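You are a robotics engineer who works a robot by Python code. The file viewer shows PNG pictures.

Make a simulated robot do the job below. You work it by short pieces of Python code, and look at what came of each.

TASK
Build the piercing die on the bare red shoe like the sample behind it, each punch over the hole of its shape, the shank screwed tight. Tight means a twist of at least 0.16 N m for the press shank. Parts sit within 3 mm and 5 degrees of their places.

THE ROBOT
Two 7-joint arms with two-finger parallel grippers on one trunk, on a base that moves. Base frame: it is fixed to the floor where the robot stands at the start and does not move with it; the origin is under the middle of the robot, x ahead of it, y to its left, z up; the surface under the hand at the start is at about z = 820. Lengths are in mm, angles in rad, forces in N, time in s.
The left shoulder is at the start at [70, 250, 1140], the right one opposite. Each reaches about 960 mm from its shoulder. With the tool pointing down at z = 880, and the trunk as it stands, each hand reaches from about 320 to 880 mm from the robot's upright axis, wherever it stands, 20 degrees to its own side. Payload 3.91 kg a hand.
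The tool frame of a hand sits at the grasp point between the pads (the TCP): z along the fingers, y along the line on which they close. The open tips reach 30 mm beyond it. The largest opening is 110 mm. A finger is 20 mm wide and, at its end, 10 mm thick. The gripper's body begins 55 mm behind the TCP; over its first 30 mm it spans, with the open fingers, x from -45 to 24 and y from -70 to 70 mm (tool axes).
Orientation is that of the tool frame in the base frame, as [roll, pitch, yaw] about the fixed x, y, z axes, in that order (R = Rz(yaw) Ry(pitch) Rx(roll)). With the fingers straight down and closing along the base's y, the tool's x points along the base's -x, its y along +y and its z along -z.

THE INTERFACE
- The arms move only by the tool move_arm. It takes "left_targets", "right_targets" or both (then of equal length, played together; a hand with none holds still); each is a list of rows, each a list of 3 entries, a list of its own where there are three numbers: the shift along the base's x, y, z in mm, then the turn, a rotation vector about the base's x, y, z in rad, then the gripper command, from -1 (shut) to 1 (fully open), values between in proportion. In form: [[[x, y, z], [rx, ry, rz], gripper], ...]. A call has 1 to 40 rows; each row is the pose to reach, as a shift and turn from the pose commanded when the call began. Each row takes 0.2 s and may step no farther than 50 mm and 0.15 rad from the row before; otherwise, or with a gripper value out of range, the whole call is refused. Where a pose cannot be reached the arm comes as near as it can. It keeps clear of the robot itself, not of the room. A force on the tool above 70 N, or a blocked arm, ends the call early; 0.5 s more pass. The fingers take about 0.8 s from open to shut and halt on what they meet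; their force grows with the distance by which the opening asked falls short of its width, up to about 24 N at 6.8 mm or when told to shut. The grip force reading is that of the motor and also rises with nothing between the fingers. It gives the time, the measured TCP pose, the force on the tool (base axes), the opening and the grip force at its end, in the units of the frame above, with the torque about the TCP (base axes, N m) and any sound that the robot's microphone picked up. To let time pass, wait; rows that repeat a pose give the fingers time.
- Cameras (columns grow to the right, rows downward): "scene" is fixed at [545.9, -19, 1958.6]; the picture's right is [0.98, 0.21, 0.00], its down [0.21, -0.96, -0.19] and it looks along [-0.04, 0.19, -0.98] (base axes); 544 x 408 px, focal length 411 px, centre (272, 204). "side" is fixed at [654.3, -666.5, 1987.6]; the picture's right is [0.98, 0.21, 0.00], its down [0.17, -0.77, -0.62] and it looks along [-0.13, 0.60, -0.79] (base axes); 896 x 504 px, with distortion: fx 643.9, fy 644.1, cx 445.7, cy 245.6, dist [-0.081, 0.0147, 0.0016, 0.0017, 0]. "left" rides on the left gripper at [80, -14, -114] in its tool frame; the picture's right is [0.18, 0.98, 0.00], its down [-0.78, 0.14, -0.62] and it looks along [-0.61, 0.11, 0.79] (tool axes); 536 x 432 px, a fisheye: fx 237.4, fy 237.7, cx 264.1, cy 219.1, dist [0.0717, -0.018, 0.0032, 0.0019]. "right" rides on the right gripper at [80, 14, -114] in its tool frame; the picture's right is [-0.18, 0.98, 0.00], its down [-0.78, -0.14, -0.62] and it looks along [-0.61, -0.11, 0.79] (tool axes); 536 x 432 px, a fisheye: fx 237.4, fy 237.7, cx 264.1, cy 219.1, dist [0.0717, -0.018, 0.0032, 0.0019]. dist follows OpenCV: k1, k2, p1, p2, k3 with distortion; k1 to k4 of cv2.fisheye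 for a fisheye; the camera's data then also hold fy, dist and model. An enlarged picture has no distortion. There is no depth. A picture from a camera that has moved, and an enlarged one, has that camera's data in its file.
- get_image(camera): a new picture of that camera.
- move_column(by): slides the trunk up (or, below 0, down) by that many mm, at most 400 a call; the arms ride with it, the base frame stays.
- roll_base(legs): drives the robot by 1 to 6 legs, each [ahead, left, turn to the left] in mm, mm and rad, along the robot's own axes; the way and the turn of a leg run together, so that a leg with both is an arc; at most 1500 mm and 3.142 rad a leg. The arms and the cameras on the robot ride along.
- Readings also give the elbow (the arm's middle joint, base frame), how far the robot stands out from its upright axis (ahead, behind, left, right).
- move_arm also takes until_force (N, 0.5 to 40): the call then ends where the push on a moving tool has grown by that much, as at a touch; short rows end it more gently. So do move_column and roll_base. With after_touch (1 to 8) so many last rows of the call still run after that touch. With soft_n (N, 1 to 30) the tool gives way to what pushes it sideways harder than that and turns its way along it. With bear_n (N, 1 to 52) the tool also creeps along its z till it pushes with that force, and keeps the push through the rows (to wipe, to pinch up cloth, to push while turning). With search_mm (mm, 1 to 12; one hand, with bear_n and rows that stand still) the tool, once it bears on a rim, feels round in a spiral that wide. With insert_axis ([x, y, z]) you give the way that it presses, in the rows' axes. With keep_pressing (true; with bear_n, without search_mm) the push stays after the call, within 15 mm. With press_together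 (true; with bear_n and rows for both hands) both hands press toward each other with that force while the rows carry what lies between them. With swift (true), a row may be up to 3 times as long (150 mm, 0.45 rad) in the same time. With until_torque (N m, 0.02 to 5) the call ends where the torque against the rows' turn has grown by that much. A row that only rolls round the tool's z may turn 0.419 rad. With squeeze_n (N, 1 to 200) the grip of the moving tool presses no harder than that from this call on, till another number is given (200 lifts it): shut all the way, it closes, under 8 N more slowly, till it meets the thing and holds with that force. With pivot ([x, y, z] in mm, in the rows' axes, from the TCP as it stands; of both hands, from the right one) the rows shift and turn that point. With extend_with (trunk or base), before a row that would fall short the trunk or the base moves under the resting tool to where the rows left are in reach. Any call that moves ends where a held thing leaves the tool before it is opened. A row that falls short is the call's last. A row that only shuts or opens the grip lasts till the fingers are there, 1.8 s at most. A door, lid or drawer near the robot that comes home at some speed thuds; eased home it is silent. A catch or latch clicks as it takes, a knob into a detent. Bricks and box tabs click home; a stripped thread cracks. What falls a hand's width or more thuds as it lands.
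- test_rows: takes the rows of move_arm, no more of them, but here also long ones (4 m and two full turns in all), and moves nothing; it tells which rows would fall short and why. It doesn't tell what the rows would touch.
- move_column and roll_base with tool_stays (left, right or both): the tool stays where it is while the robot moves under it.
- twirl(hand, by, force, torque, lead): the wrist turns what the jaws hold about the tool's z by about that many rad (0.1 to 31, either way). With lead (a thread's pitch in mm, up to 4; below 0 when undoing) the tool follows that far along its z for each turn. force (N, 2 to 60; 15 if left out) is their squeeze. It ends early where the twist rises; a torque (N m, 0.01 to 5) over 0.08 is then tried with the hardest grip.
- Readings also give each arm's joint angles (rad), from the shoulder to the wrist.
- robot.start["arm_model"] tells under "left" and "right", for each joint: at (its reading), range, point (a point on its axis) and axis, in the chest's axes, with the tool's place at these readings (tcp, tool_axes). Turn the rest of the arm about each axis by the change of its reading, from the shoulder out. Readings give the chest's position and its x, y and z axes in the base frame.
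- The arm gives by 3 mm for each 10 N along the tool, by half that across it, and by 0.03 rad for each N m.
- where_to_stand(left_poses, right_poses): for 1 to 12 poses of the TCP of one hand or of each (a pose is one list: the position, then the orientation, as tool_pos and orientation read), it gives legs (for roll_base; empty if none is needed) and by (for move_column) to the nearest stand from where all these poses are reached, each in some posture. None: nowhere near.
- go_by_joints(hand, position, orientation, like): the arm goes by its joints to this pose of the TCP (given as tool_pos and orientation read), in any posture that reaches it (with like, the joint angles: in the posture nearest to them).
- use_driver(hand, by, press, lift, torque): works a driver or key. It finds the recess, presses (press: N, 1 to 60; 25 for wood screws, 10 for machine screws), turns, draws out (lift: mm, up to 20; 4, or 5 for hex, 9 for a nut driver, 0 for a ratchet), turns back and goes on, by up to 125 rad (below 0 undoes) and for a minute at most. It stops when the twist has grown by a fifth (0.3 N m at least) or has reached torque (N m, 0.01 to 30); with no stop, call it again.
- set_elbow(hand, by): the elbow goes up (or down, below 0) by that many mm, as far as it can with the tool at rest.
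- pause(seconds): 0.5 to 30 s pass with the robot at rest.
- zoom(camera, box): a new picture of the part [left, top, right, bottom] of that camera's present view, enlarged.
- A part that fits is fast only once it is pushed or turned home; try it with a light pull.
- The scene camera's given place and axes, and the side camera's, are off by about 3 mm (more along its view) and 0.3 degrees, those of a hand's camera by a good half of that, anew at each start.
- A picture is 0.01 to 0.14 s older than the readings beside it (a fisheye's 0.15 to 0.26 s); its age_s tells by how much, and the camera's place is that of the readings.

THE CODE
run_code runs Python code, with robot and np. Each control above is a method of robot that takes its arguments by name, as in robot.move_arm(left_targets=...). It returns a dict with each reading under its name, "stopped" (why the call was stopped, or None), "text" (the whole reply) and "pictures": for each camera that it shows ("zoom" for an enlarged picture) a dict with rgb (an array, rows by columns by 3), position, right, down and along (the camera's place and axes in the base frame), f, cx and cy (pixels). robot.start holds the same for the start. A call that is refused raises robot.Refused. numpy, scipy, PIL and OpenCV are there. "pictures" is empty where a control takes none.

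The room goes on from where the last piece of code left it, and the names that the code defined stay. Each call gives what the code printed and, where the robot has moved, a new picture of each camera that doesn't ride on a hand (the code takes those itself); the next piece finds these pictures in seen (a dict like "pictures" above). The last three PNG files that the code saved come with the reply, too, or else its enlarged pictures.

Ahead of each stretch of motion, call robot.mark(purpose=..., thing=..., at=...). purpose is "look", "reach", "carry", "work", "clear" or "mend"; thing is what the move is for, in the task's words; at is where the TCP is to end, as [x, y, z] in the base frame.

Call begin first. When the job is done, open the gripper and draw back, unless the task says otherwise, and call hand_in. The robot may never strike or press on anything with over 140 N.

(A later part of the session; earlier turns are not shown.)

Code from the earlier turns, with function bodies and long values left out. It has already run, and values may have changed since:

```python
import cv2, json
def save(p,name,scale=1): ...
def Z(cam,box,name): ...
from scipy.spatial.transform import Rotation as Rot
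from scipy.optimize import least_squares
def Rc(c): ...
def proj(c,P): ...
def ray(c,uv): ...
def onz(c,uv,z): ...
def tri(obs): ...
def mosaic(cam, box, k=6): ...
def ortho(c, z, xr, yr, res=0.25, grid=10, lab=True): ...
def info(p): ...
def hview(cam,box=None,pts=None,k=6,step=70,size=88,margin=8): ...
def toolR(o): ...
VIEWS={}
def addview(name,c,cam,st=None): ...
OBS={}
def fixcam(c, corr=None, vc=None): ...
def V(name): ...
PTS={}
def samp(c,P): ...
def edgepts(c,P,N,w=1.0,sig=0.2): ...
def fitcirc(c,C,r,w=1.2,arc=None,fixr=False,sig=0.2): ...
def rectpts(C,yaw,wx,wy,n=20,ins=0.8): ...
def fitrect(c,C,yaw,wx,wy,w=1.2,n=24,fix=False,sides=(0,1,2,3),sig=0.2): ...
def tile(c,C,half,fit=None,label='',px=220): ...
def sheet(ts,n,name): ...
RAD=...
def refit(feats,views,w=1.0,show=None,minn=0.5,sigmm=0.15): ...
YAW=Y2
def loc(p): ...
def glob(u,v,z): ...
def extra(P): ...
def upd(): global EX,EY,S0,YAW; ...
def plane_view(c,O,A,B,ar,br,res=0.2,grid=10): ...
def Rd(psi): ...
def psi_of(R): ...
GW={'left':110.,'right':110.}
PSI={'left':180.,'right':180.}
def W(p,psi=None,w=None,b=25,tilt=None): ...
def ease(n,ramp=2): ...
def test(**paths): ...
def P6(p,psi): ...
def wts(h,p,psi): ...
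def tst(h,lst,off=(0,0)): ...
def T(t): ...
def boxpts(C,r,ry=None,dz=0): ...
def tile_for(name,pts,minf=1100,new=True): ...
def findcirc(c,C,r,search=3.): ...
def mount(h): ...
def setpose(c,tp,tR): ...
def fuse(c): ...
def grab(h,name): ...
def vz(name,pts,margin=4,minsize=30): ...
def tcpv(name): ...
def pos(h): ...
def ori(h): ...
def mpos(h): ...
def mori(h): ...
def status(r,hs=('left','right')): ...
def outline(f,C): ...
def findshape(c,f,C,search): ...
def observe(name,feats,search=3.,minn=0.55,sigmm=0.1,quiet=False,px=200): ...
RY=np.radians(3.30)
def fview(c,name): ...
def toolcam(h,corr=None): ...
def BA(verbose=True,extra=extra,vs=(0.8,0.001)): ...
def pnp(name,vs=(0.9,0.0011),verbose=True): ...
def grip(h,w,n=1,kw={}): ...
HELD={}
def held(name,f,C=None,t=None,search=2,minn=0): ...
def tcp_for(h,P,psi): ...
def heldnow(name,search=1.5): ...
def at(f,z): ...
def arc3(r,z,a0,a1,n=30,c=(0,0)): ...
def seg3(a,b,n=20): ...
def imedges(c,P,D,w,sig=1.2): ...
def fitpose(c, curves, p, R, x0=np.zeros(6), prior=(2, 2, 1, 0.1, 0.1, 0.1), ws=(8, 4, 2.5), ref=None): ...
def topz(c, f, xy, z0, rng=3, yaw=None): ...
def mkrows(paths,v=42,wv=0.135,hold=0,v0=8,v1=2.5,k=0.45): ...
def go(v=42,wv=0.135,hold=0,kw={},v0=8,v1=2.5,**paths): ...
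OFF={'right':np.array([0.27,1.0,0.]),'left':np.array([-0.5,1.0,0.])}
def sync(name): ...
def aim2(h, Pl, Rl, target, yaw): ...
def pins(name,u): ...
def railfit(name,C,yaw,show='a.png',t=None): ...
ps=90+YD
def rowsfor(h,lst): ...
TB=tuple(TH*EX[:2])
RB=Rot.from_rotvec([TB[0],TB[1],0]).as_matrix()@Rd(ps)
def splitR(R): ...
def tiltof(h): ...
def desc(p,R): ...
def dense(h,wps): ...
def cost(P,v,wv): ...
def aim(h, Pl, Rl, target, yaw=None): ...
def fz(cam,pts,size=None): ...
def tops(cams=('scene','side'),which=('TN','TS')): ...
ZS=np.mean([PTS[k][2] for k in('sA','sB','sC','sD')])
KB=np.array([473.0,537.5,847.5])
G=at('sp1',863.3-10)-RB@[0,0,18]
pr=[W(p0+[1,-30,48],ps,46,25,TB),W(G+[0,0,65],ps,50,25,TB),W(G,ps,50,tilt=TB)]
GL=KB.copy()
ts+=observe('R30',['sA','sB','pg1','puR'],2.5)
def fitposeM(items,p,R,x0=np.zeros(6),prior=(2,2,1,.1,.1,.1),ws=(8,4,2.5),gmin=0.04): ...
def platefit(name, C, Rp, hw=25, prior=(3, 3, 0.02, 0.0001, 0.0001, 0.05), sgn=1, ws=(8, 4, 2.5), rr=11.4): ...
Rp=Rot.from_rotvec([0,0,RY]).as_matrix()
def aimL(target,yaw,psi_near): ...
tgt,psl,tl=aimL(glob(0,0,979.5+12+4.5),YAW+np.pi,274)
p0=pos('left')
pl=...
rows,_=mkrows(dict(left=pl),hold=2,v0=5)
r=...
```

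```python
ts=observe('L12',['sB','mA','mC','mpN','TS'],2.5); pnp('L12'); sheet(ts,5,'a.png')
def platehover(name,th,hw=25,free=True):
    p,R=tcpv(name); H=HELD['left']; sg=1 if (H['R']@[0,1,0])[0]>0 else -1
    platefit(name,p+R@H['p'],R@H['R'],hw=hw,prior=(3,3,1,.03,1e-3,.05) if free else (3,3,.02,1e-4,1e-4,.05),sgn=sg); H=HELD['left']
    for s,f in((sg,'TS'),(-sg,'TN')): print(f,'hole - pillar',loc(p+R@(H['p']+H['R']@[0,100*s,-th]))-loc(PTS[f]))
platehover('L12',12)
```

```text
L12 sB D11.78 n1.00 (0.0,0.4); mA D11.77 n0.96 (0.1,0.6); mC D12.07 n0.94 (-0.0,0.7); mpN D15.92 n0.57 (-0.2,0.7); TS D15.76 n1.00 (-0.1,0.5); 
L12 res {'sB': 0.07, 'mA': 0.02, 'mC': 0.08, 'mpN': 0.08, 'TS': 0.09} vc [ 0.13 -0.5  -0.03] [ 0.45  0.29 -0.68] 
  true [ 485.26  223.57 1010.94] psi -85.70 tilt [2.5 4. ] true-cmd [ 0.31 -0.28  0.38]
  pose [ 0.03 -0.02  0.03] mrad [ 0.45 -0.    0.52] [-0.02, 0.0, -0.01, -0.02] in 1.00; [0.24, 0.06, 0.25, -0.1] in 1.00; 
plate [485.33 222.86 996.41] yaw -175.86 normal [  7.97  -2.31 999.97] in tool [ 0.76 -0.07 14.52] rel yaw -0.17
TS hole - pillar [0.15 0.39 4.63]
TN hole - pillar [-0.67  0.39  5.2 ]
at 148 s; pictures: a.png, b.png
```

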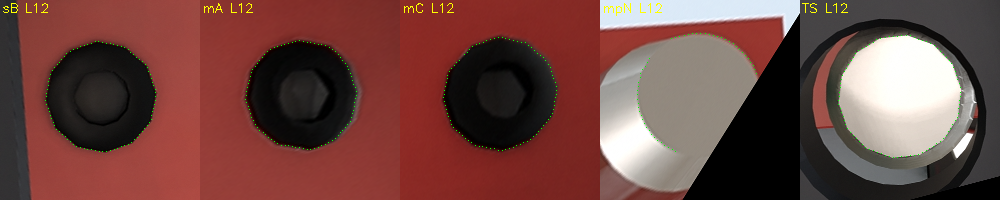

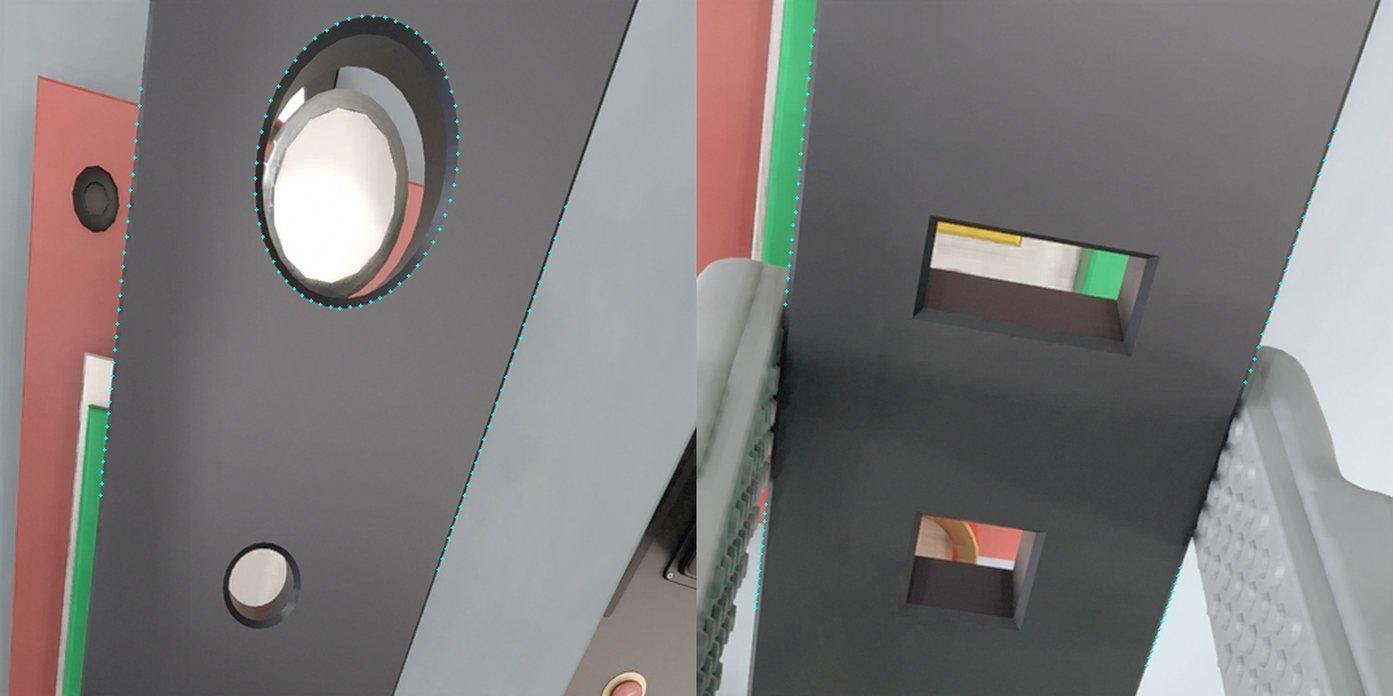

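```python
sync('L12'); H=HELD['left']
a,psl,tl=aimL(glob(0.1,0,979.5+12+2),YAW+np.pi,274); tl=(0.0,0.0); b=a.copy(); b[2]=ZS+40+12+H['p'][2]-2.5; print(a-pos('left'),psl)
robot.mark(purpose='carry',thing='black stripper plate',at=b.tolist())
r=go(left=[W(a,psl,0,1,tl),W(b,psl,0,tilt=tl)],v=5,v0=1.5,wv=.02,hold=1,kw=dict(until_force=16))
zz=Z('side',[410,190,510,290],'a.png')
```

```text
OFF left [-0.94  0.1 ]
[ 0.07 -0.31 -2.92] 274.06733340194194
t152.7 left [484.6 222.9 915.8] psi -86.17 tilt [-4.7 -4.9] meas-cmd [-0.7 -0.4  1.8] F [-0.6, 0.8, -4.3] T [0.05, 0.03, 0.06] w 49.9 gf 24.0 j67 [1.606, -0.052]
  > left joints allow a turn about the tool's z of: [2.967, -2.967]
at 153 s; pictures: scene, side, a.png
```

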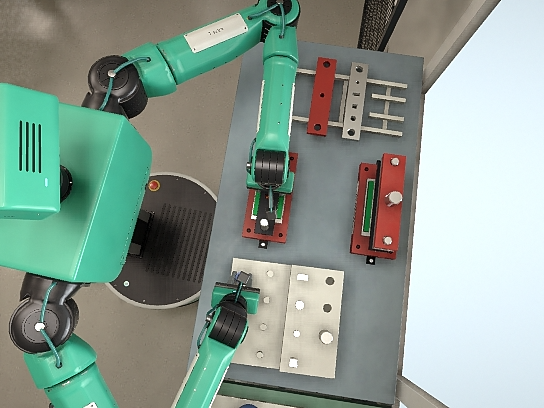

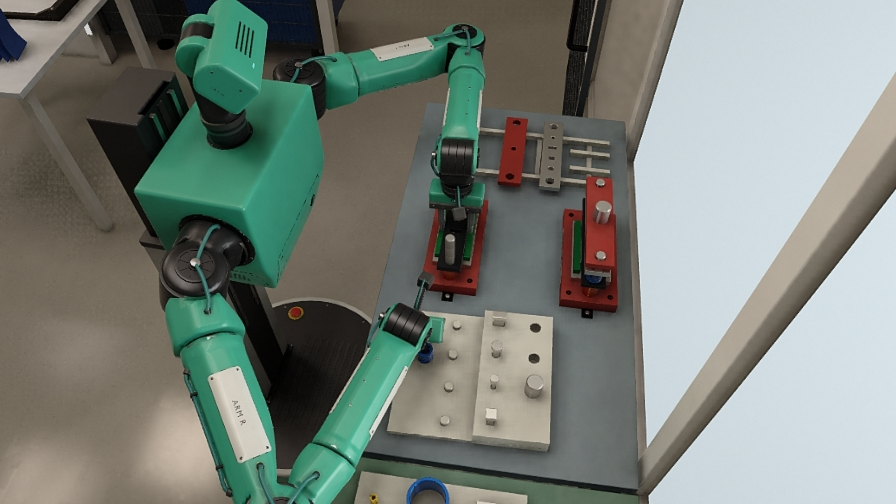

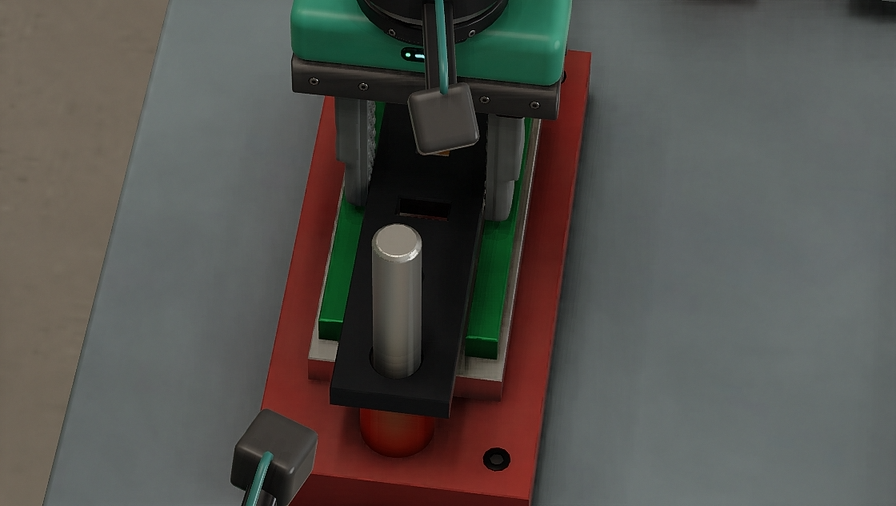

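```python
p0=pos('left')
robot.mark(purpose='clear',thing='black stripper plate',at=(p0+[0,0,115]).tolist())
r=grip('left',64)
TB0=(PTS['tS']+PTS['tN'])/2; GL=TB0.copy(); GL[2]=835.6-3+30; GL[:2]+=(OFF['left']-[-1.2,.5,0])[:2]
pl=[W(p0+[0,0,125],PSI['left'],64,25,(0,0)),W([560,400,1040],365,66,90),W(GL+[0,0,75],453.3,68,25),W(GL,453.3,68)]
sync('R30'); H=HELD['right']
tgt,ps1,tl=aim('right',H['p'],H['R'],PTS['TN']+[0,0,32+4],0); tgt[:2]+=(OFF['right']-[0.6,0.2,0])[:2]; p0=pos('right')
pr=[W(p0+[0,0,185],ps1,0,60,tl),W(tgt+[0,0,32],ps1,0,22,tl),W(tgt,ps1,0,tilt=tl)]
test(left=pl,right=pr)
rows,_=mkrows(dict(left=pl,right=pr),hold=1,v1=3); n=len(rows['left_targets']); print(n)
Lp=np.array([x[0] for x in rows['left_targets']])+pos('left'); Rp_=np.array([x[0] for x in rows['right_targets']])+pos('right'); print(np.c_[Lp,Rp_,np.linalg.norm(Lp-Rp_,axis=1)][::3])
```

```text
t153.9 left [486.4 222.7 915.9] psi -86.17 tilt [-4.8 -2.9] meas-cmd [ 1.1 -0.6  1.9] F [0.5, 0.2, -0.4] T [0.0, -0.02, -0.02] w 64.0 gf 0.0 j67 [1.607, -0.054]
  > left joints allow a turn about the tool's z of: [2.967, -2.967]
  OFF right [-0.14 -0.23]
33 rows
every row is in reach
34
[[ 485.34  223.26  925.25  460.34  -26.9   874.69  256.44]
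 [ 486.18  225.25 1026.48  460.34  -26.9   908.79  279.46]
 [ 504.73  269.18 1039.3   460.34  -26.9   974.99  306.21]
 [ 523.29  313.1  1039.53  461.11  -12.6  1038.56  331.59]
 [ 542.76  356.42 1037.04  464.51   50.24 1054.36  316.49]
 [ 564.46  398.23 1027.9   468.13  117.16 1054.21  298.28]
 [ 588.65  438.36 1011.32  471.74  184.08 1054.07  283.11]
 [ 615.42  476.76  987.01  475.36  251.   1053.92  273.97]
 [ 642.83  514.73  960.8   477.93  298.43 1053.06  287.21]
 [ 667.03  548.23  915.78  478.66  312.08 1037.2   325.56]
 [ 667.1   548.34  872.    478.66  312.08 1025.89  339.12]
 [ 667.1   548.34  862.6   478.66  312.08 1021.79  341.56]]
at 154 s; pictures: scene, side
```

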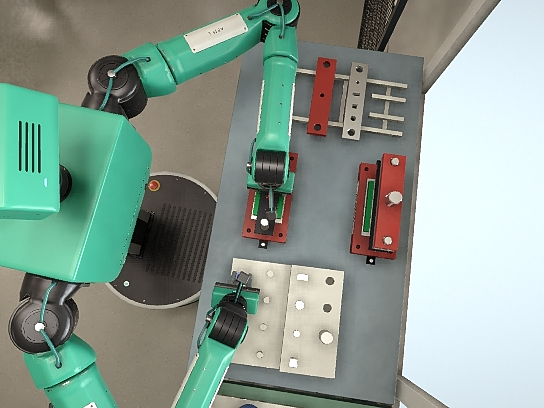

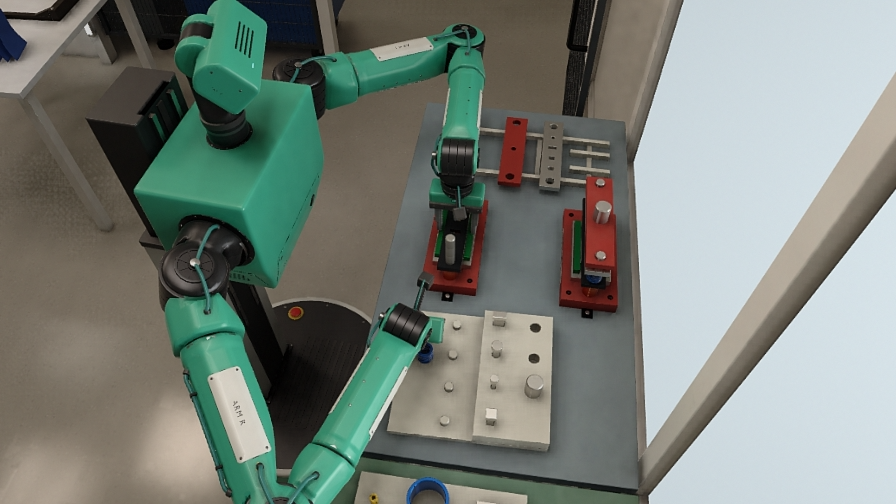

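```python
robot.mark(purpose='carry',thing='first spring (right hand), while the left reaches for the steel punch plate',at=tgt.tolist())
r=go(left=pl,right=pr,hold=1,v1=3)
def borelook(name,feats,pil,hgt):
    grab('right',name); save(VIEWS[name]['rgb'],'c.png',1.2)
    ts=observe(name,feats,2.5); pnp(name); ts.append(cv2.resize(heldnow(name),(200,200)))
    t=HELD['right']['tile']; c=T(t); ft=fitcirc(c,findshape(c,pil,PTS[pil],2),8,.5); ts.append(tile(c,PTS[pil],15,ft,pil,200)); sheet(ts,8,'a.png'); save(t,'b.png',1.2)
    p,R=tcpv(name); H=HELD['right']; foot=p+R@(H['p']+H['R']@[0,0,-hgt]); print('pillar seen',ft['C']-PTS[pil],ft['r'],ft['n'],'foot - pillar',foot-ft['C']); return ft['C']
Cp=borelook('R31',['rS','rM','mC','mA'],'TN',32)
```

```text
t161.2 left [666.  549.2 860.5] psi 92.82 tilt [-2.4  7.5] meas-cmd [-1.1  0.9 -2.1] F [0.4, -0.1, 0.4] T [-0.01, -0.01, 0.02] w 66.9 gf 0.1 j67 [1.449, 2.011]
t161.2 right [ 478.4  311.5 1022.8] psi 93.64 tilt [563.   33.5] meas-cmd [-0.3 -0.6  1. ] F [0.5, 0.8, -0.9] T [-0.02, -0.01, 0.02] w 30.7 gf 24.0 j67 [1.108, 0.119]
  > left joints allow a turn about the tool's z of: [4.887, -0.873]
  > right joints allow a turn about the tool's z of: [2.967, -2.967]
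R31 rS D22.82 n0.76 (-0.4,0.4); rM D12.49 n1.00 (-0.3,0.6); mC D11.97 n0.93 (-0.1,0.1); mA D12.08 n0.62 (-0.5,-0.2); 
R31 res {'rS': 0.03, 'rM': 0.02, 'mC': 0.11, 'mA': 0.14} vc [ 0.62 -0.14 -0.53] [-0.42 -0.02  0.65] 
  true [ 478.55  311.84 1021.64] psi 93.67 tilt [561.8  35.1] true-cmd [-0.11 -0.24 -0.14]
held sp1 [ 477.96  321.55 1015.36] moved [ 0.1  -0.06  0.  ] {'r': 15.78, 'n': 0.578} yaw 0.00 in tool [ 4.87  0.02 10.51]
  slip in tool [-0.05  0.1  -0.03]
pillar seen [ 0.08 -0.14  0.  ] 7.885636626095475 1.0 foot - pillar [-0.84 -0.59  3.86]
at 161 s; pictures: scene, side, c.png, a.png, b.png
```

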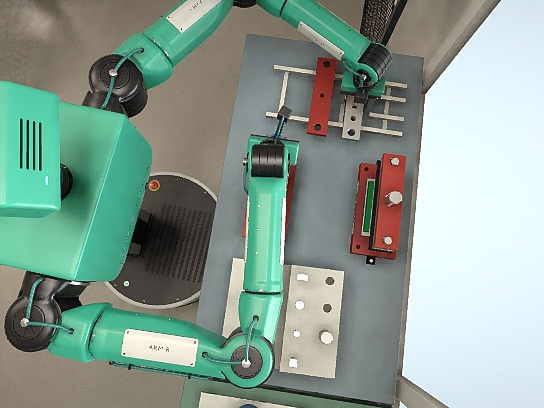

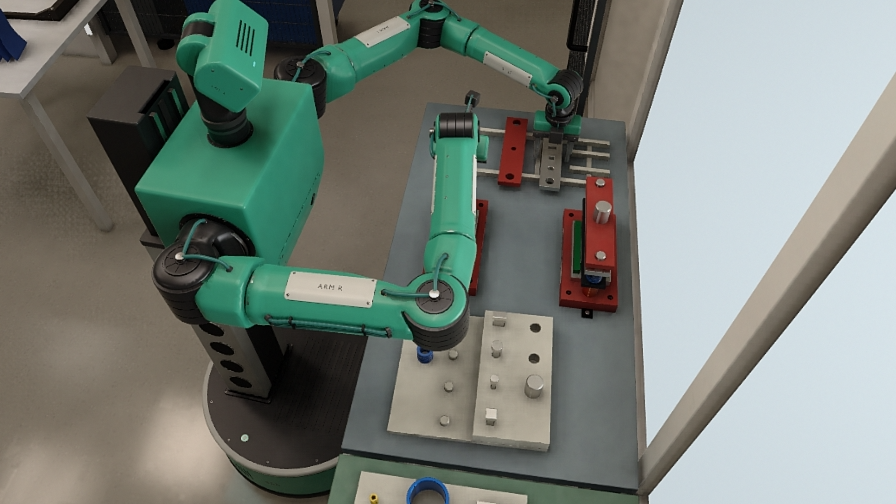

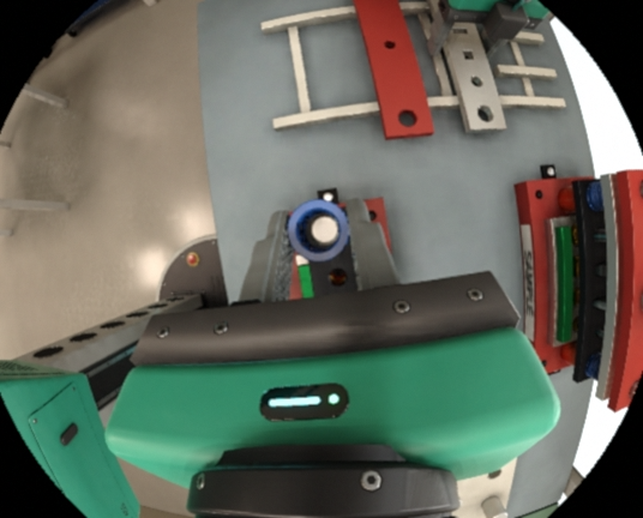

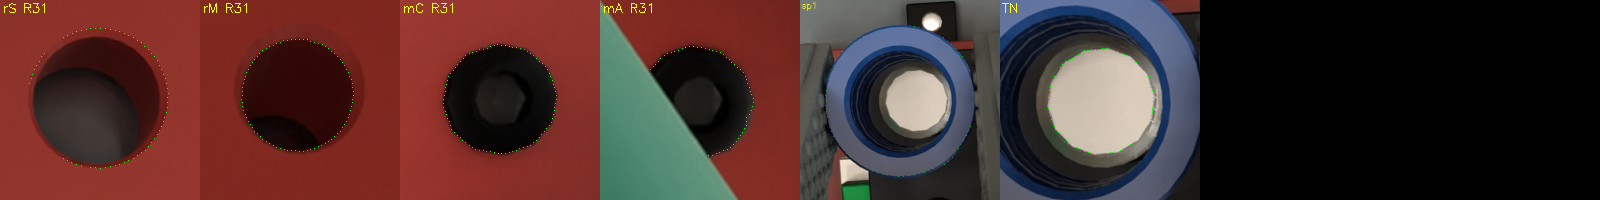

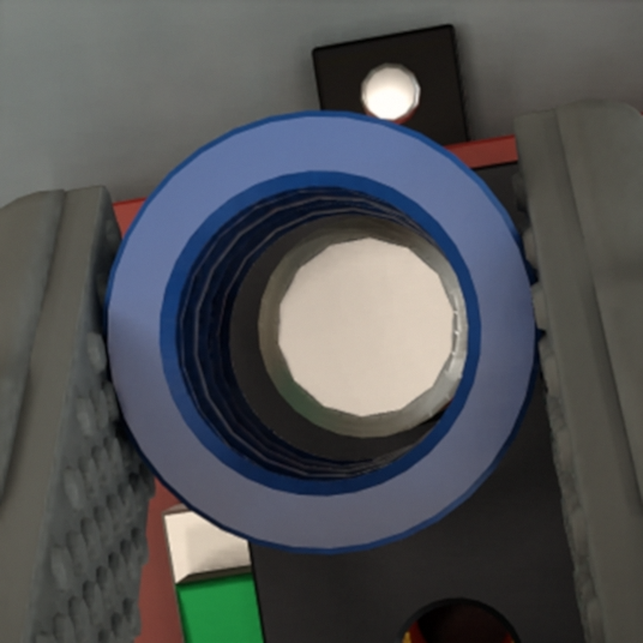

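```python
sync('R31'); H=HELD['right']; ZK=901.5
a,ps1,tl=aim('right',H['p'],H['R'],Cp+[-.1,0,32+1.5],0); b=a.copy(); b[2]-=979.5+1.5-(ZK-1.5)
robot.mark(purpose='carry',thing='first spring',at=b.tolist())
r=go(right=[W(a,ps1,0,1,tl),W(b,ps1,0,tilt=tl)],v=5,v0=2,hold=1,kw=dict(until_force=10))
```

```text
OFF right [-0.25 -0.47]
t165.5 right [479.1 312.8 939.9] psi 93.67 tilt [563.9  35.6] meas-cmd [-0.2  0.4  1.6] F [-0.7, 0.5, 2.4] T [0.08, 0.03, 0.02] w 30.7 gf 24.0 j67 [1.016, 0.115]
  > right joints allow a turn about the tool's z of: [2.967, -2.967]
at 166 s; pictures: scene, side
```

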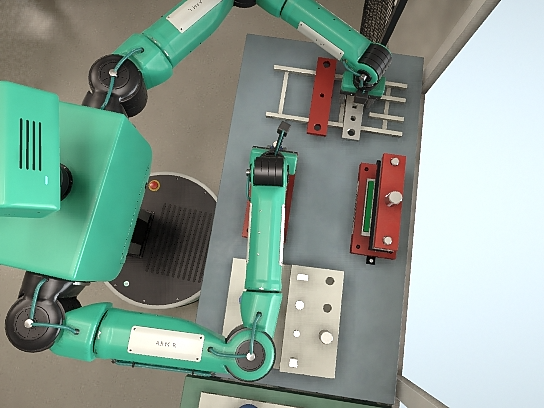

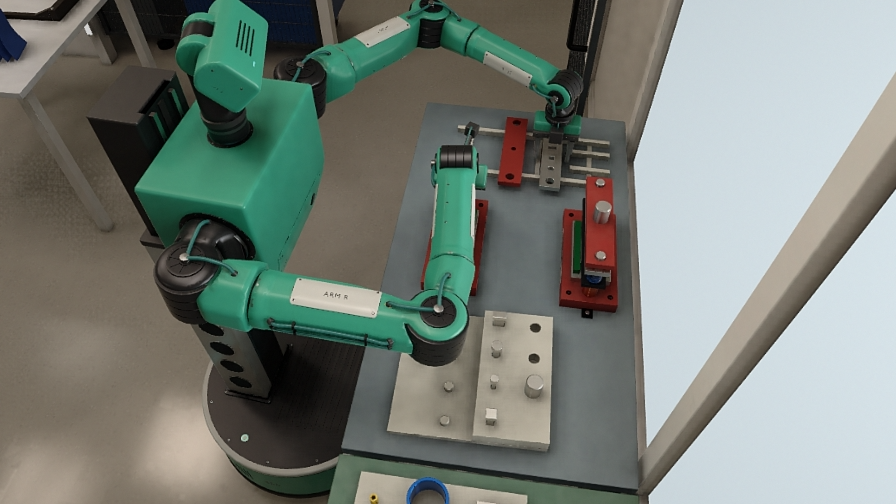

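```python
p0=pos('right')
robot.mark(purpose='clear',thing='first spring',at=(p0+[0,-20,100]).tolist())
r=grip('right',46)
G=at('sp2',863.3-10)-RB@[0,0,18]; G[:2]+=(OFF['right']-[0.0,-0.3,0])[:2]
pr=[W(p0+[1,-20,105],ps,46,40,TB),W([488,40,1045],ps,50,60,TB),W(G+[0,0,75],ps,50,30,TB),W(G,ps,50,tilt=TB)]
robot.mark(purpose='reach',thing='second spring',at=G.tolist())
r=go(right=pr,v1=4)
r=grip('right',0,2)
grab('right','R32'); 
ts=observe('R32',['pg1','puR','puB','sB'],2.5); pnp('R32'); ts.append(cv2.resize(held('R32','sp2'),(200,200))); sheet(ts,5,'d.png')
assert 29<r['right_grip_width']<33
sync('R32'); H=HELD['right']
tgt,ps1,tl=aim('right',H['p'],H['R'],PTS['TS']+[0,0,32+4],0); tgt[:2]+=(OFF['right']-[0.2,0.0,0])[:2]; p0=pos('right')
pr=[W(p0+[0,0,110],ps1,0,60,tl),W([489,40,1058],ps1,0,50,tl),W(tgt+[0,0,34],ps1,0,22,tl),W(tgt,ps1,0,tilt=tl)]
robot.mark(purpose='carry',thing='second spring',at=tgt.tolist())
r=go(right=pr,hold=2,v0=6)
Cp=borelook('R33',['sC','sD','mA','mC'],'TS',32)
```

```text
t166.1 right [479.7 313.1 937. ] psi 93.69 tilt [563.8  36.9] meas-cmd [ 0.4  0.7 -1.3] F [0.5, 0.0, -0.1] T [0.01, -0.01, -0.02] w 46.1 gf 0.0 j67 [1.014, 0.115]
  > right joints allow a turn about the tool's z of: [2.967, -2.967]
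t170.3 right [480.9 -82.1 869. ] psi 94.01 tilt [554.7  38.4] meas-cmd [-1.8  0.4  0.4] F [-0.3, 0.1, -0.1] T [0.02, 0.02, -0.05] w 50.0 gf 0.0 j67 [1.016, -0.548]
  > right joints allow a turn about the tool's z of: [3.491, -2.443]
t171.3 right [482.6 -81.5 869.4] psi 94.01 tilt [554.7  38.4] meas-cmd [-0.1  1.   0.8] F [0.3, 0.9, 2.9] T [0.06, -0.06, -0.05] w 30.3 gf 24.1 j67 [1.016, -0.552]
  > right joints allow a turn about the tool's z of: [3.491, -2.443]
R32 pg1 D14.92 n1.00 (-0.4,1.6); puR 27.03x14.88 y5.55 n0.84 (-0.3,1.9); puB D20.95 n0.81 (-0.7,1.5); sB none; 
R32 res {'pg1': 0.08, 'puR': 0.19, 'puB': 0.23} vc [ 0.52 -1.59 -0.05] [-0.3   0.07 -0.16] 
  true [482.6  -83.08 869.4 ] psi 94.01 tilt [554.2  39.1] true-cmd [-0.08 -0.56  0.83]
held sp2 [481.89 -73.01 863.37] moved [-0.41 -0.17  0.  ] {'r': 15.692, 'n': 0.767} yaw 0.00 in tool [ 5.4  -0.   10.45]
  OFF right [-0.34 -1.03]
t174.6 right [ 493.2  112.8 1021.9] psi 94.03 tilt [552.6  39.5] meas-cmd [0.7 1.2 0.4] F [-0.7, -0.3, -1.1] T [-0.02, -0.01, -0.01] w 30.3 gf 24.0 j67 [1.162, -0.054]
  > right joints allow a turn about the tool's z of: [4.538, -2.793]
R33 sC D11.90 n0.94 (-0.3,-0.2); sD D11.90 n0.97 (-0.4,-0.2); mA D11.95 n0.90 (-0.4,-0.0); mC D12.04 n0.87 (-0.4,-0.1); 
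R33 res {'sC': 0.02, 'sD': 0.07, 'mA': 0.03, 'mC': 0.07} vc [0.33 0.11 0.15] [-0.    0.16 -0.33] 
  true [ 493.45  112.64 1021.4 ] psi 94.04 tilt [552.6  38.9] true-cmd [ 0.97  1.01 -0.13]
held sp2 [ 492.87  122.61 1015.36] moved [ 0.13 -0.1   0.  ] {'r': 15.685, 'n': 0.533} yaw 0.00 in tool [ 5.31  0.12 10.39]
  slip in tool [-0.1   0.12 -0.06]
pillar seen [-0.69 -0.09  0.  ] 7.814830118674238 0.9 foot - pillar [ 1.24 -0.04  3.86]
at 175 s; pictures: scene, side, c.png, a.png, b.png
```

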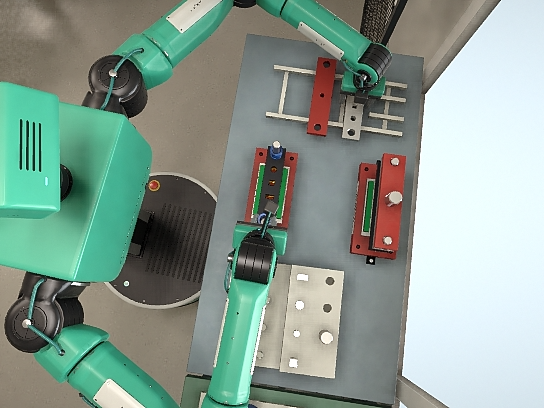

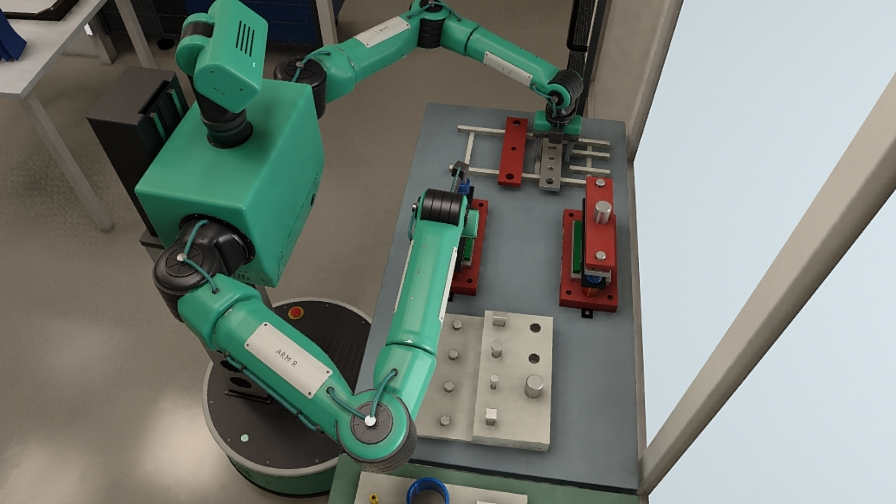

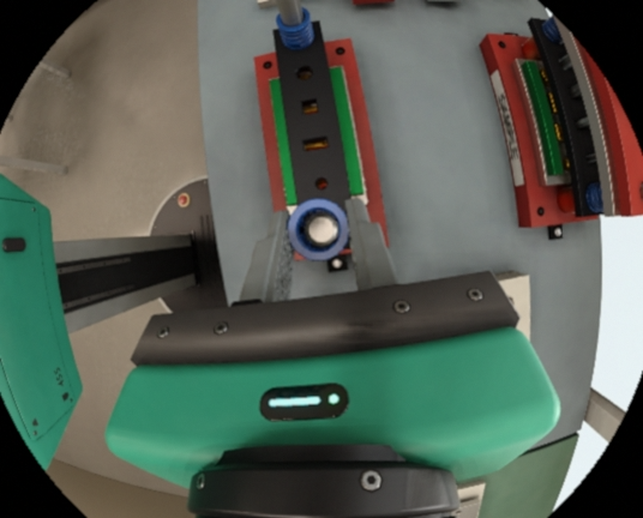

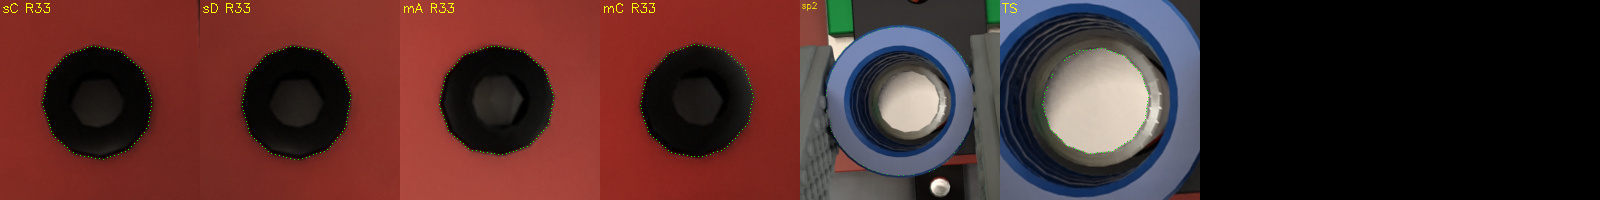

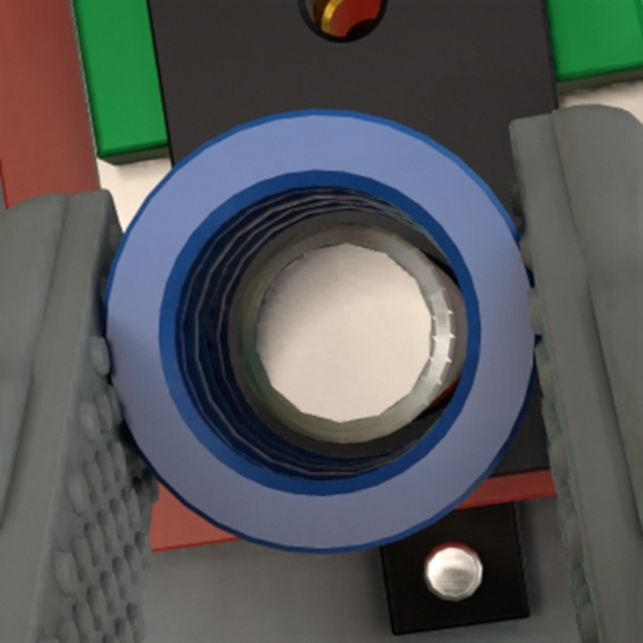

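```python
sync('R33'); H=HELD['right']
a,ps1,tl=aim('right',H['p'],H['R'],Cp+[.25,0,32+1.5],0); b=a.copy(); b[2]-=979.5+1.5-(ZK-1.5)
robot.mark(purpose='carry',thing='second spring',at=b.tolist())
r=go(right=[W(a,ps1,0,1,tl),W(b,ps1,0,tilt=tl)],v=5,v0=2,hold=1,kw=dict(until_force=10))
grab('left','L13'); save(VIEWS['L13']['rgb'],'c.png',1.2)
ts=observe('L13',['rN','rM','tN','tQ','rS'],2.5); pnp('L13'); sheet(ts,5,'a.png')
```

```text
OFF right [ 0.63 -0.02]
t178.6 right [491.3 112.2 939.2] psi 94.21 tilt [555.7  38.6] meas-cmd [-1.2 -0.5  1.2] F [-1.6, 0.4, 4.7] T [0.0, 0.04, 0.02] w 30.3 gf 23.8 j67 [1.068, -0.073]
  > right joints allow a turn about the tool's z of: [3.142, -2.793]
L13 rN D22.36 n0.81 (-0.4,0.1); rM D12.46 n1.00 (-0.3,0.4); tN D22.73 n0.84 (-0.8,0.1); tQ 13.80x14.57 y3.31 n0.96 (-0.4,0.6); rS D22.45 n0.32 (1.9,-1.2) REJ; 
L13 res {'rN': 0.06, 'rM': 0.03, 'tN': 0.16, 'tQ': 0.22} vc [ 0.55 -0.21  0.37] [-0.02 -0.12 -0.54] 
  true [667.03 548.58 862.4 ] psi 92.84 tilt [-3.6  6.2] true-cmd [-0.07  0.25 -0.2 ]
at 179 s; pictures: scene, side, c.png, a.png
```

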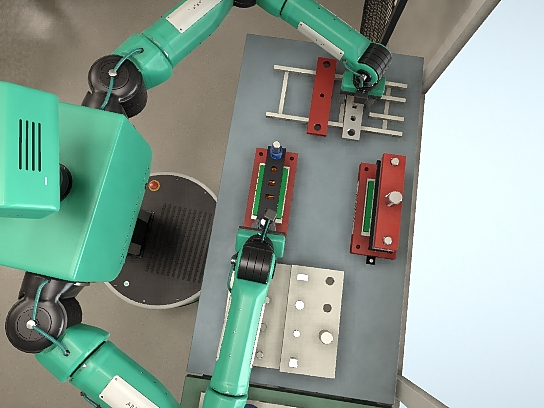

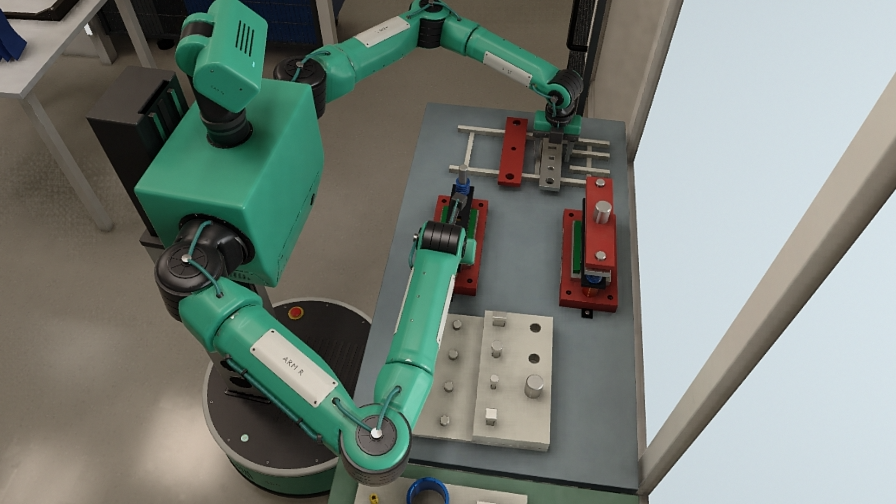

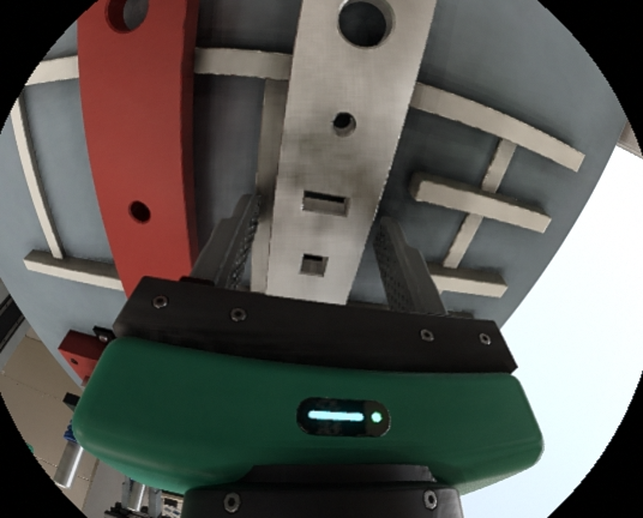

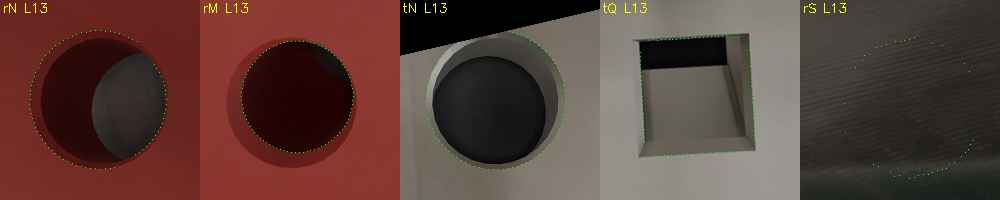

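```python
sync('L13'); p0=pos('right')
robot.mark(purpose='clear',thing='second spring (right hand), while the left grips the steel punch plate',at=(p0+[0,-60,50]).tolist())
r=robot.move_arm(left_targets=[[[0,0,0],[0,0,0],-1]],right_targets=[[[0,0,0],[0,0,0],46/55-1]]); GW.update(left=0,right=46); status(r)
for f in('puQ','puR','puS','puB'): print(f,PTS[f])
G=at('puQ',896-10.5+30); G[:2]+=(OFF['right']-[0.4,-0.2,0])[:2]; psQ=95.7
pr=[W(p0+[2,-40,40],ps,46,25,TB),W(G+[0,0,70],psQ,36,35,(0,0)),W(G,psQ,36)]
robot.mark(purpose='reach',thing='square punch',at=G.tolist())
r=go(right=pr,v1=4)
r=grip('right',0,2)
grab('left','L14'); grab('right','R34'); save(np.hstack([VIEWS['L14']['rgb'],VIEWS['R34']['rgb']]),'c.png',1.5)
ts=observe('L14',['rN','rM'],2); pnp('L14'); platefit('L14',TB0,Rp)
ts+=observe('R34',['puS','pg2','pg3','shank'],2.5); pnp('R34'); ts.append(cv2.resize(held('R34','puQ',at('puQ',896)),(200,200))); sheet(ts,7,'a.png')
```

```text
OFF left [-1.01  0.35]
t180.0 left [667.5 548.1 860.6] psi 92.88 tilt [-3.3  5.4] meas-cmd [ 0.5 -0.5 -1.8] F [0.2, -2.1, 1.1] T [0.09, 0.29, 0.03] w 49.7 gf 24.3 j67 [1.447, 2.009]
t180.0 right [491.8 112.4 939.4] psi 93.99 tilt [554.6  40.1] meas-cmd [-0.7 -0.3  1.4] F [-0.1, -0.4, -0.7] T [0.0, -0.01, 0.0] w 46.6 gf 0.0 j67 [1.072, -0.073]
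  > left joints allow a turn about the tool's z of: [4.887, -0.873]
  > right joints allow a turn about the tool's z of: [3.142, -2.793]
puQ [ 634.44 -192.28  895.41]
puR [615.38  16.96 895.77]
puS [ 627.86 -122.91  896.44]
puB [621.59 -53.09 896.58]
t183.4 right [ 635.4 -192.6  914.5] psi 95.68 tilt [5.7 3.2] meas-cmd [ 0.7 -0.5 -1. ] F [-0.2, 0.1, -0.8] T [0.0, 0.01, 0.0] w 36.8 gf 0.1 j67 [1.518, -0.745]
  > right joints allow a turn about the tool's z of: [3.665, -2.094]
t184.2 right [ 635.5 -192.5  914.7] psi 95.68 tilt [5.7 3.2] meas-cmd [ 0.8 -0.4 -0.8] F [0.8, 0.6, -0.3] T [-0.01, -0.04, -0.02] w 19.2 gf 24.2 j67 [1.52, -0.745]
  > right joints allow a turn about the tool's z of: [3.665, -2.094]
L14 rN D22.39 n0.81 (-0.2,0.0); rM D12.46 n1.00 (-0.2,0.4); 
L14 res {'rN': 0.03, 'rM': 0.04} vc [ 0.42 -0.09  0.33] [0.01 0.04 0.01] 
  true [667.16 548.49 862.4 ] psi 92.94 tilt [-4.1  5.3] true-cmd [ 0.13 -0.1  -0.  ]
  pose [0.2  0.23 0.  ] mrad [ 0.  -0.   0.2] [0.04, -0.21, 0.03, -0.0] in 0.99; [0.37, -0.37, 0.11, None] in 1.00; 
plate [667.03 548.98 849.56] yaw 3.31 normal [  -0.   -0. 1000.] in tool [ 0.55 -0.04 12.84] rel yaw 0.37
R34 puS D14.62 n0.99 (0.3,0.7); pg2 D14.94 n1.00 (0.4,0.6); pg3 D14.92 n0.86 (0.4,0.7); shank D28.24 n0.70 (0.6,0.4); 
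R34 res {'puS': 0.17, 'pg2': 0.04, 'pg3': 0.15, 'shank': 0.21} vc [-0.39 -0.58 -0.14] [-0.35  0.32  0.58] 
  true [ 634.81 -193.1   914.31] psi 95.71 tilt [3.5 3.6] true-cmd [ 0.14 -1.   -1.19]
held puQ [ 634.13 -192.98  896.  ] moved [-0.32 -0.7   0.  ] {'wx': 18.699, 'wy': 18.162, 'n': 0.792} yaw 6.23 in tool [ 0.12 -0.61 18.32]
at 184 s; pictures: scene, side, c.png, b.png, a.png
```

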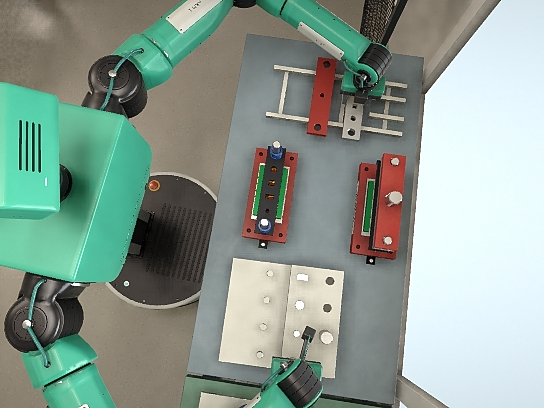

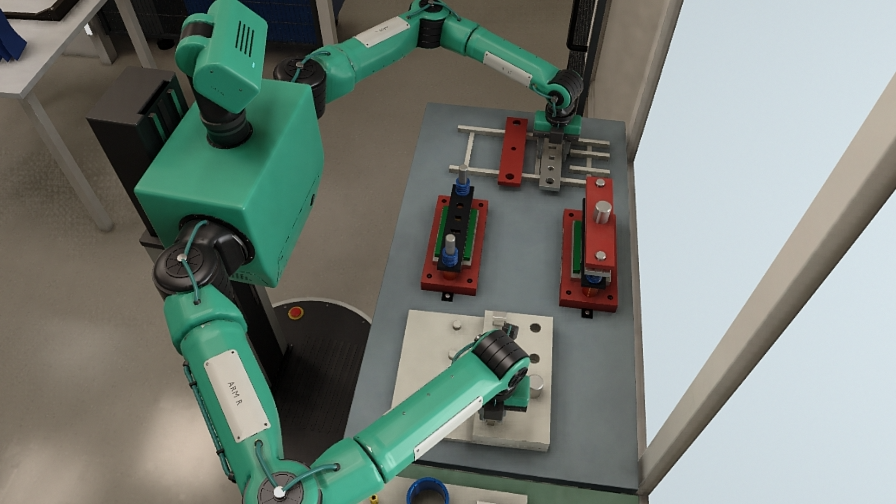

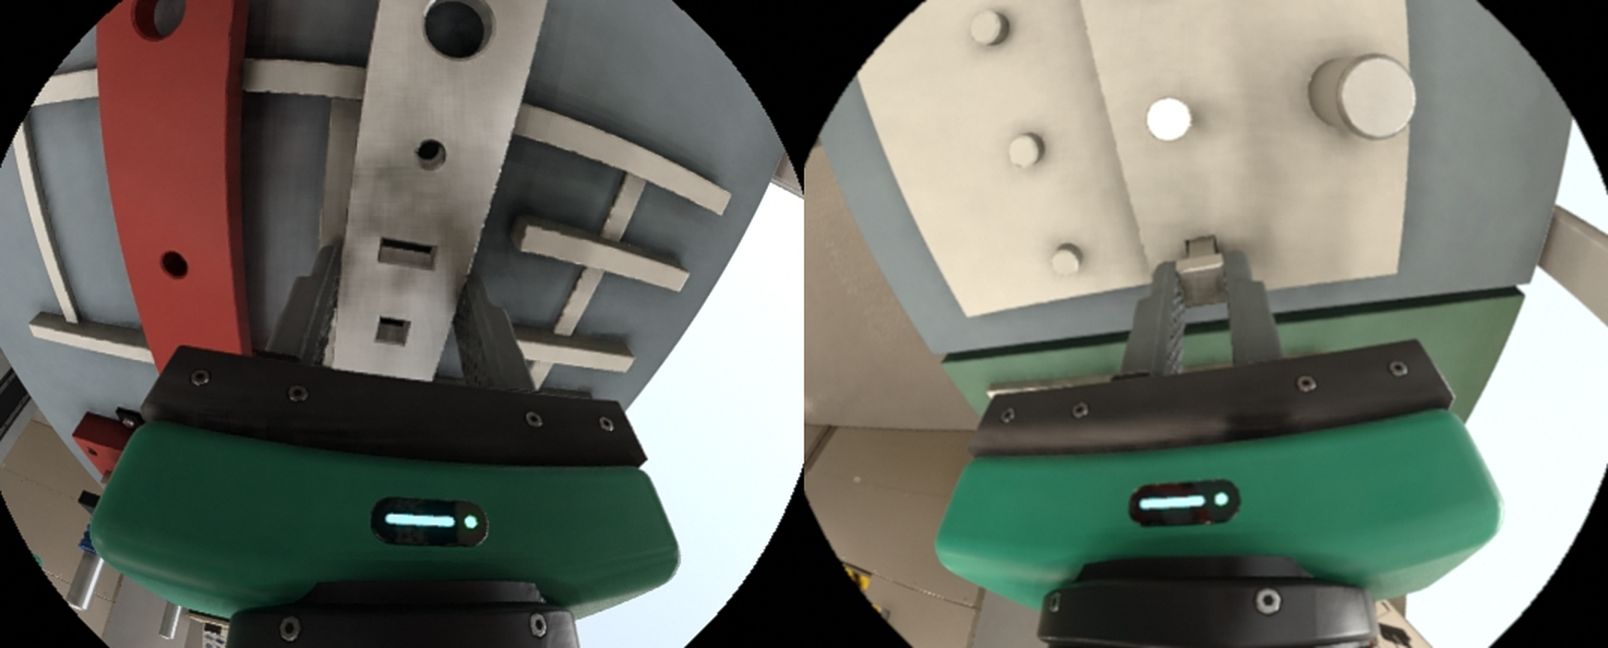

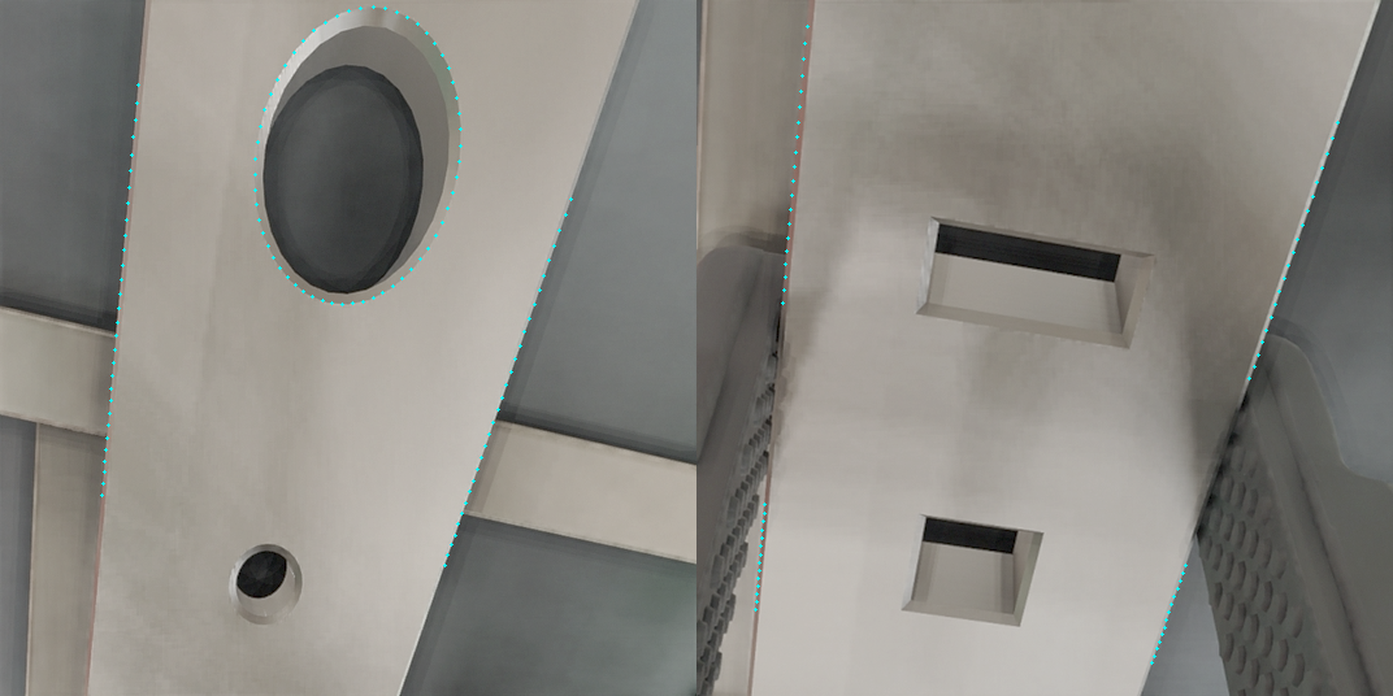

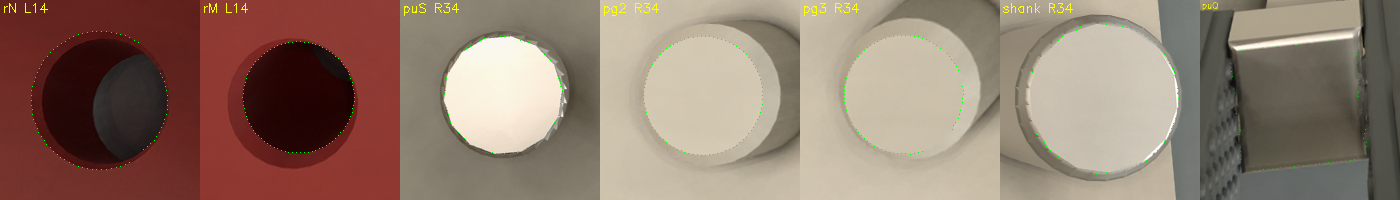

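```python
sync('L14'); sync('R34'); H=HELD['left']
tgt,psl,tl=aimL(glob(0,0,979.5+14+4.5),YAW+np.pi,274); tgt[:2]+=(OFF['left']-[-1,0.1,0])[:2]; print(tgt,psl,tl); p0=pos('left'); tl=(tl[0],0.0)
pl=[W(p0+[0,0,50],PSI['left'],0,20),W([590,480,1040],390,0,70),W([497,275,1045],psl,0,30,tl),W(tgt+[0,0,32],psl,0,20,tl),W(tgt,psl,0,tilt=tl)]
test(left=pl)
robot.mark(purpose='carry',thing='steel punch plate',at=tgt.tolist())
r=go(left=pl,hold=2,v0=5)
grab('left','L15'); save(VIEWS['L15']['rgb'],'c.png',1.2)
ts=observe('L15',['sB','mA','mC','mpN'],2.5); pnp('L15')
RAD['TSx']=8; PTS['TSx']=PTS['TS'].copy(); ts+=observe('L15',['TSx'],2); OBS.pop(('L15','TSx'),None); sheet(ts,5,'a.png')
platehover('L15',14)
tp=tops(cams=('scene',),which=('TS',))
```

```text
OFF left [-0.88  0.25]
  OFF right [ 0.77 -1.02]
[ 485.39  223.15 1010.84] 273.524134548025 (np.float64(0.0041686940312118176), np.float64(-0.0052524948411939235))
31 rows
every row is in reach
t191.7 left [ 484.3  222.1 1011.8] psi -86.29 tilt [-1.4  5.5] meas-cmd [-1.1 -1.   1. ] F [0.7, -1.1, -11.5] T [0.0, -0.03, -0.03] w 49.7 gf 24.0 j67 [1.717, -0.038]
  > left joints allow a turn about the tool's z of: [2.967, -2.967]
L15 sB D11.78 n1.00 (-0.0,1.1); mA D11.76 n0.94 (0.1,0.9); mC D12.08 n0.92 (0.4,1.2); mpN D16.00 n0.80 (0.6,1.4); 
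L15 res {'sB': 0.04, 'mA': 0.07, 'mC': 0.1, 'mpN': 0.05} vc [ 0.05 -1.04 -0.19] [-0.3   0.28  0.44] 
  true [ 485.3   221.79 1011.99] psi -86.17 tilt [-0.7  4.8] true-cmd [-0.1  -1.36  1.15]
L15 TSx D15.77 n0.82 (-0.3,-0.3); 
  pose [-0.11  0.14 -0.26] mrad [-7.37  0.04 -1.8 ] [-0.25, -0.23, 0.29, 0.43] in 0.75; [-1.26, -0.04, -0.48, -0.17] in 0.71; 
plate [485.43 221.1  998.89] yaw -175.90 normal [ 10.56  -2.49 999.94] in tool [ 0.69 -0.15 13.09] rel yaw 0.27
TS hole - pillar [ 0.03 -1.36  5.07]
TN hole - pillar [-0.68 -1.36  5.72]
TS scene [  -0.13 -100.18  979.3 ] 7.97 1.00
at 192 s; pictures: scene, side, c.png, a.png, b.png
```

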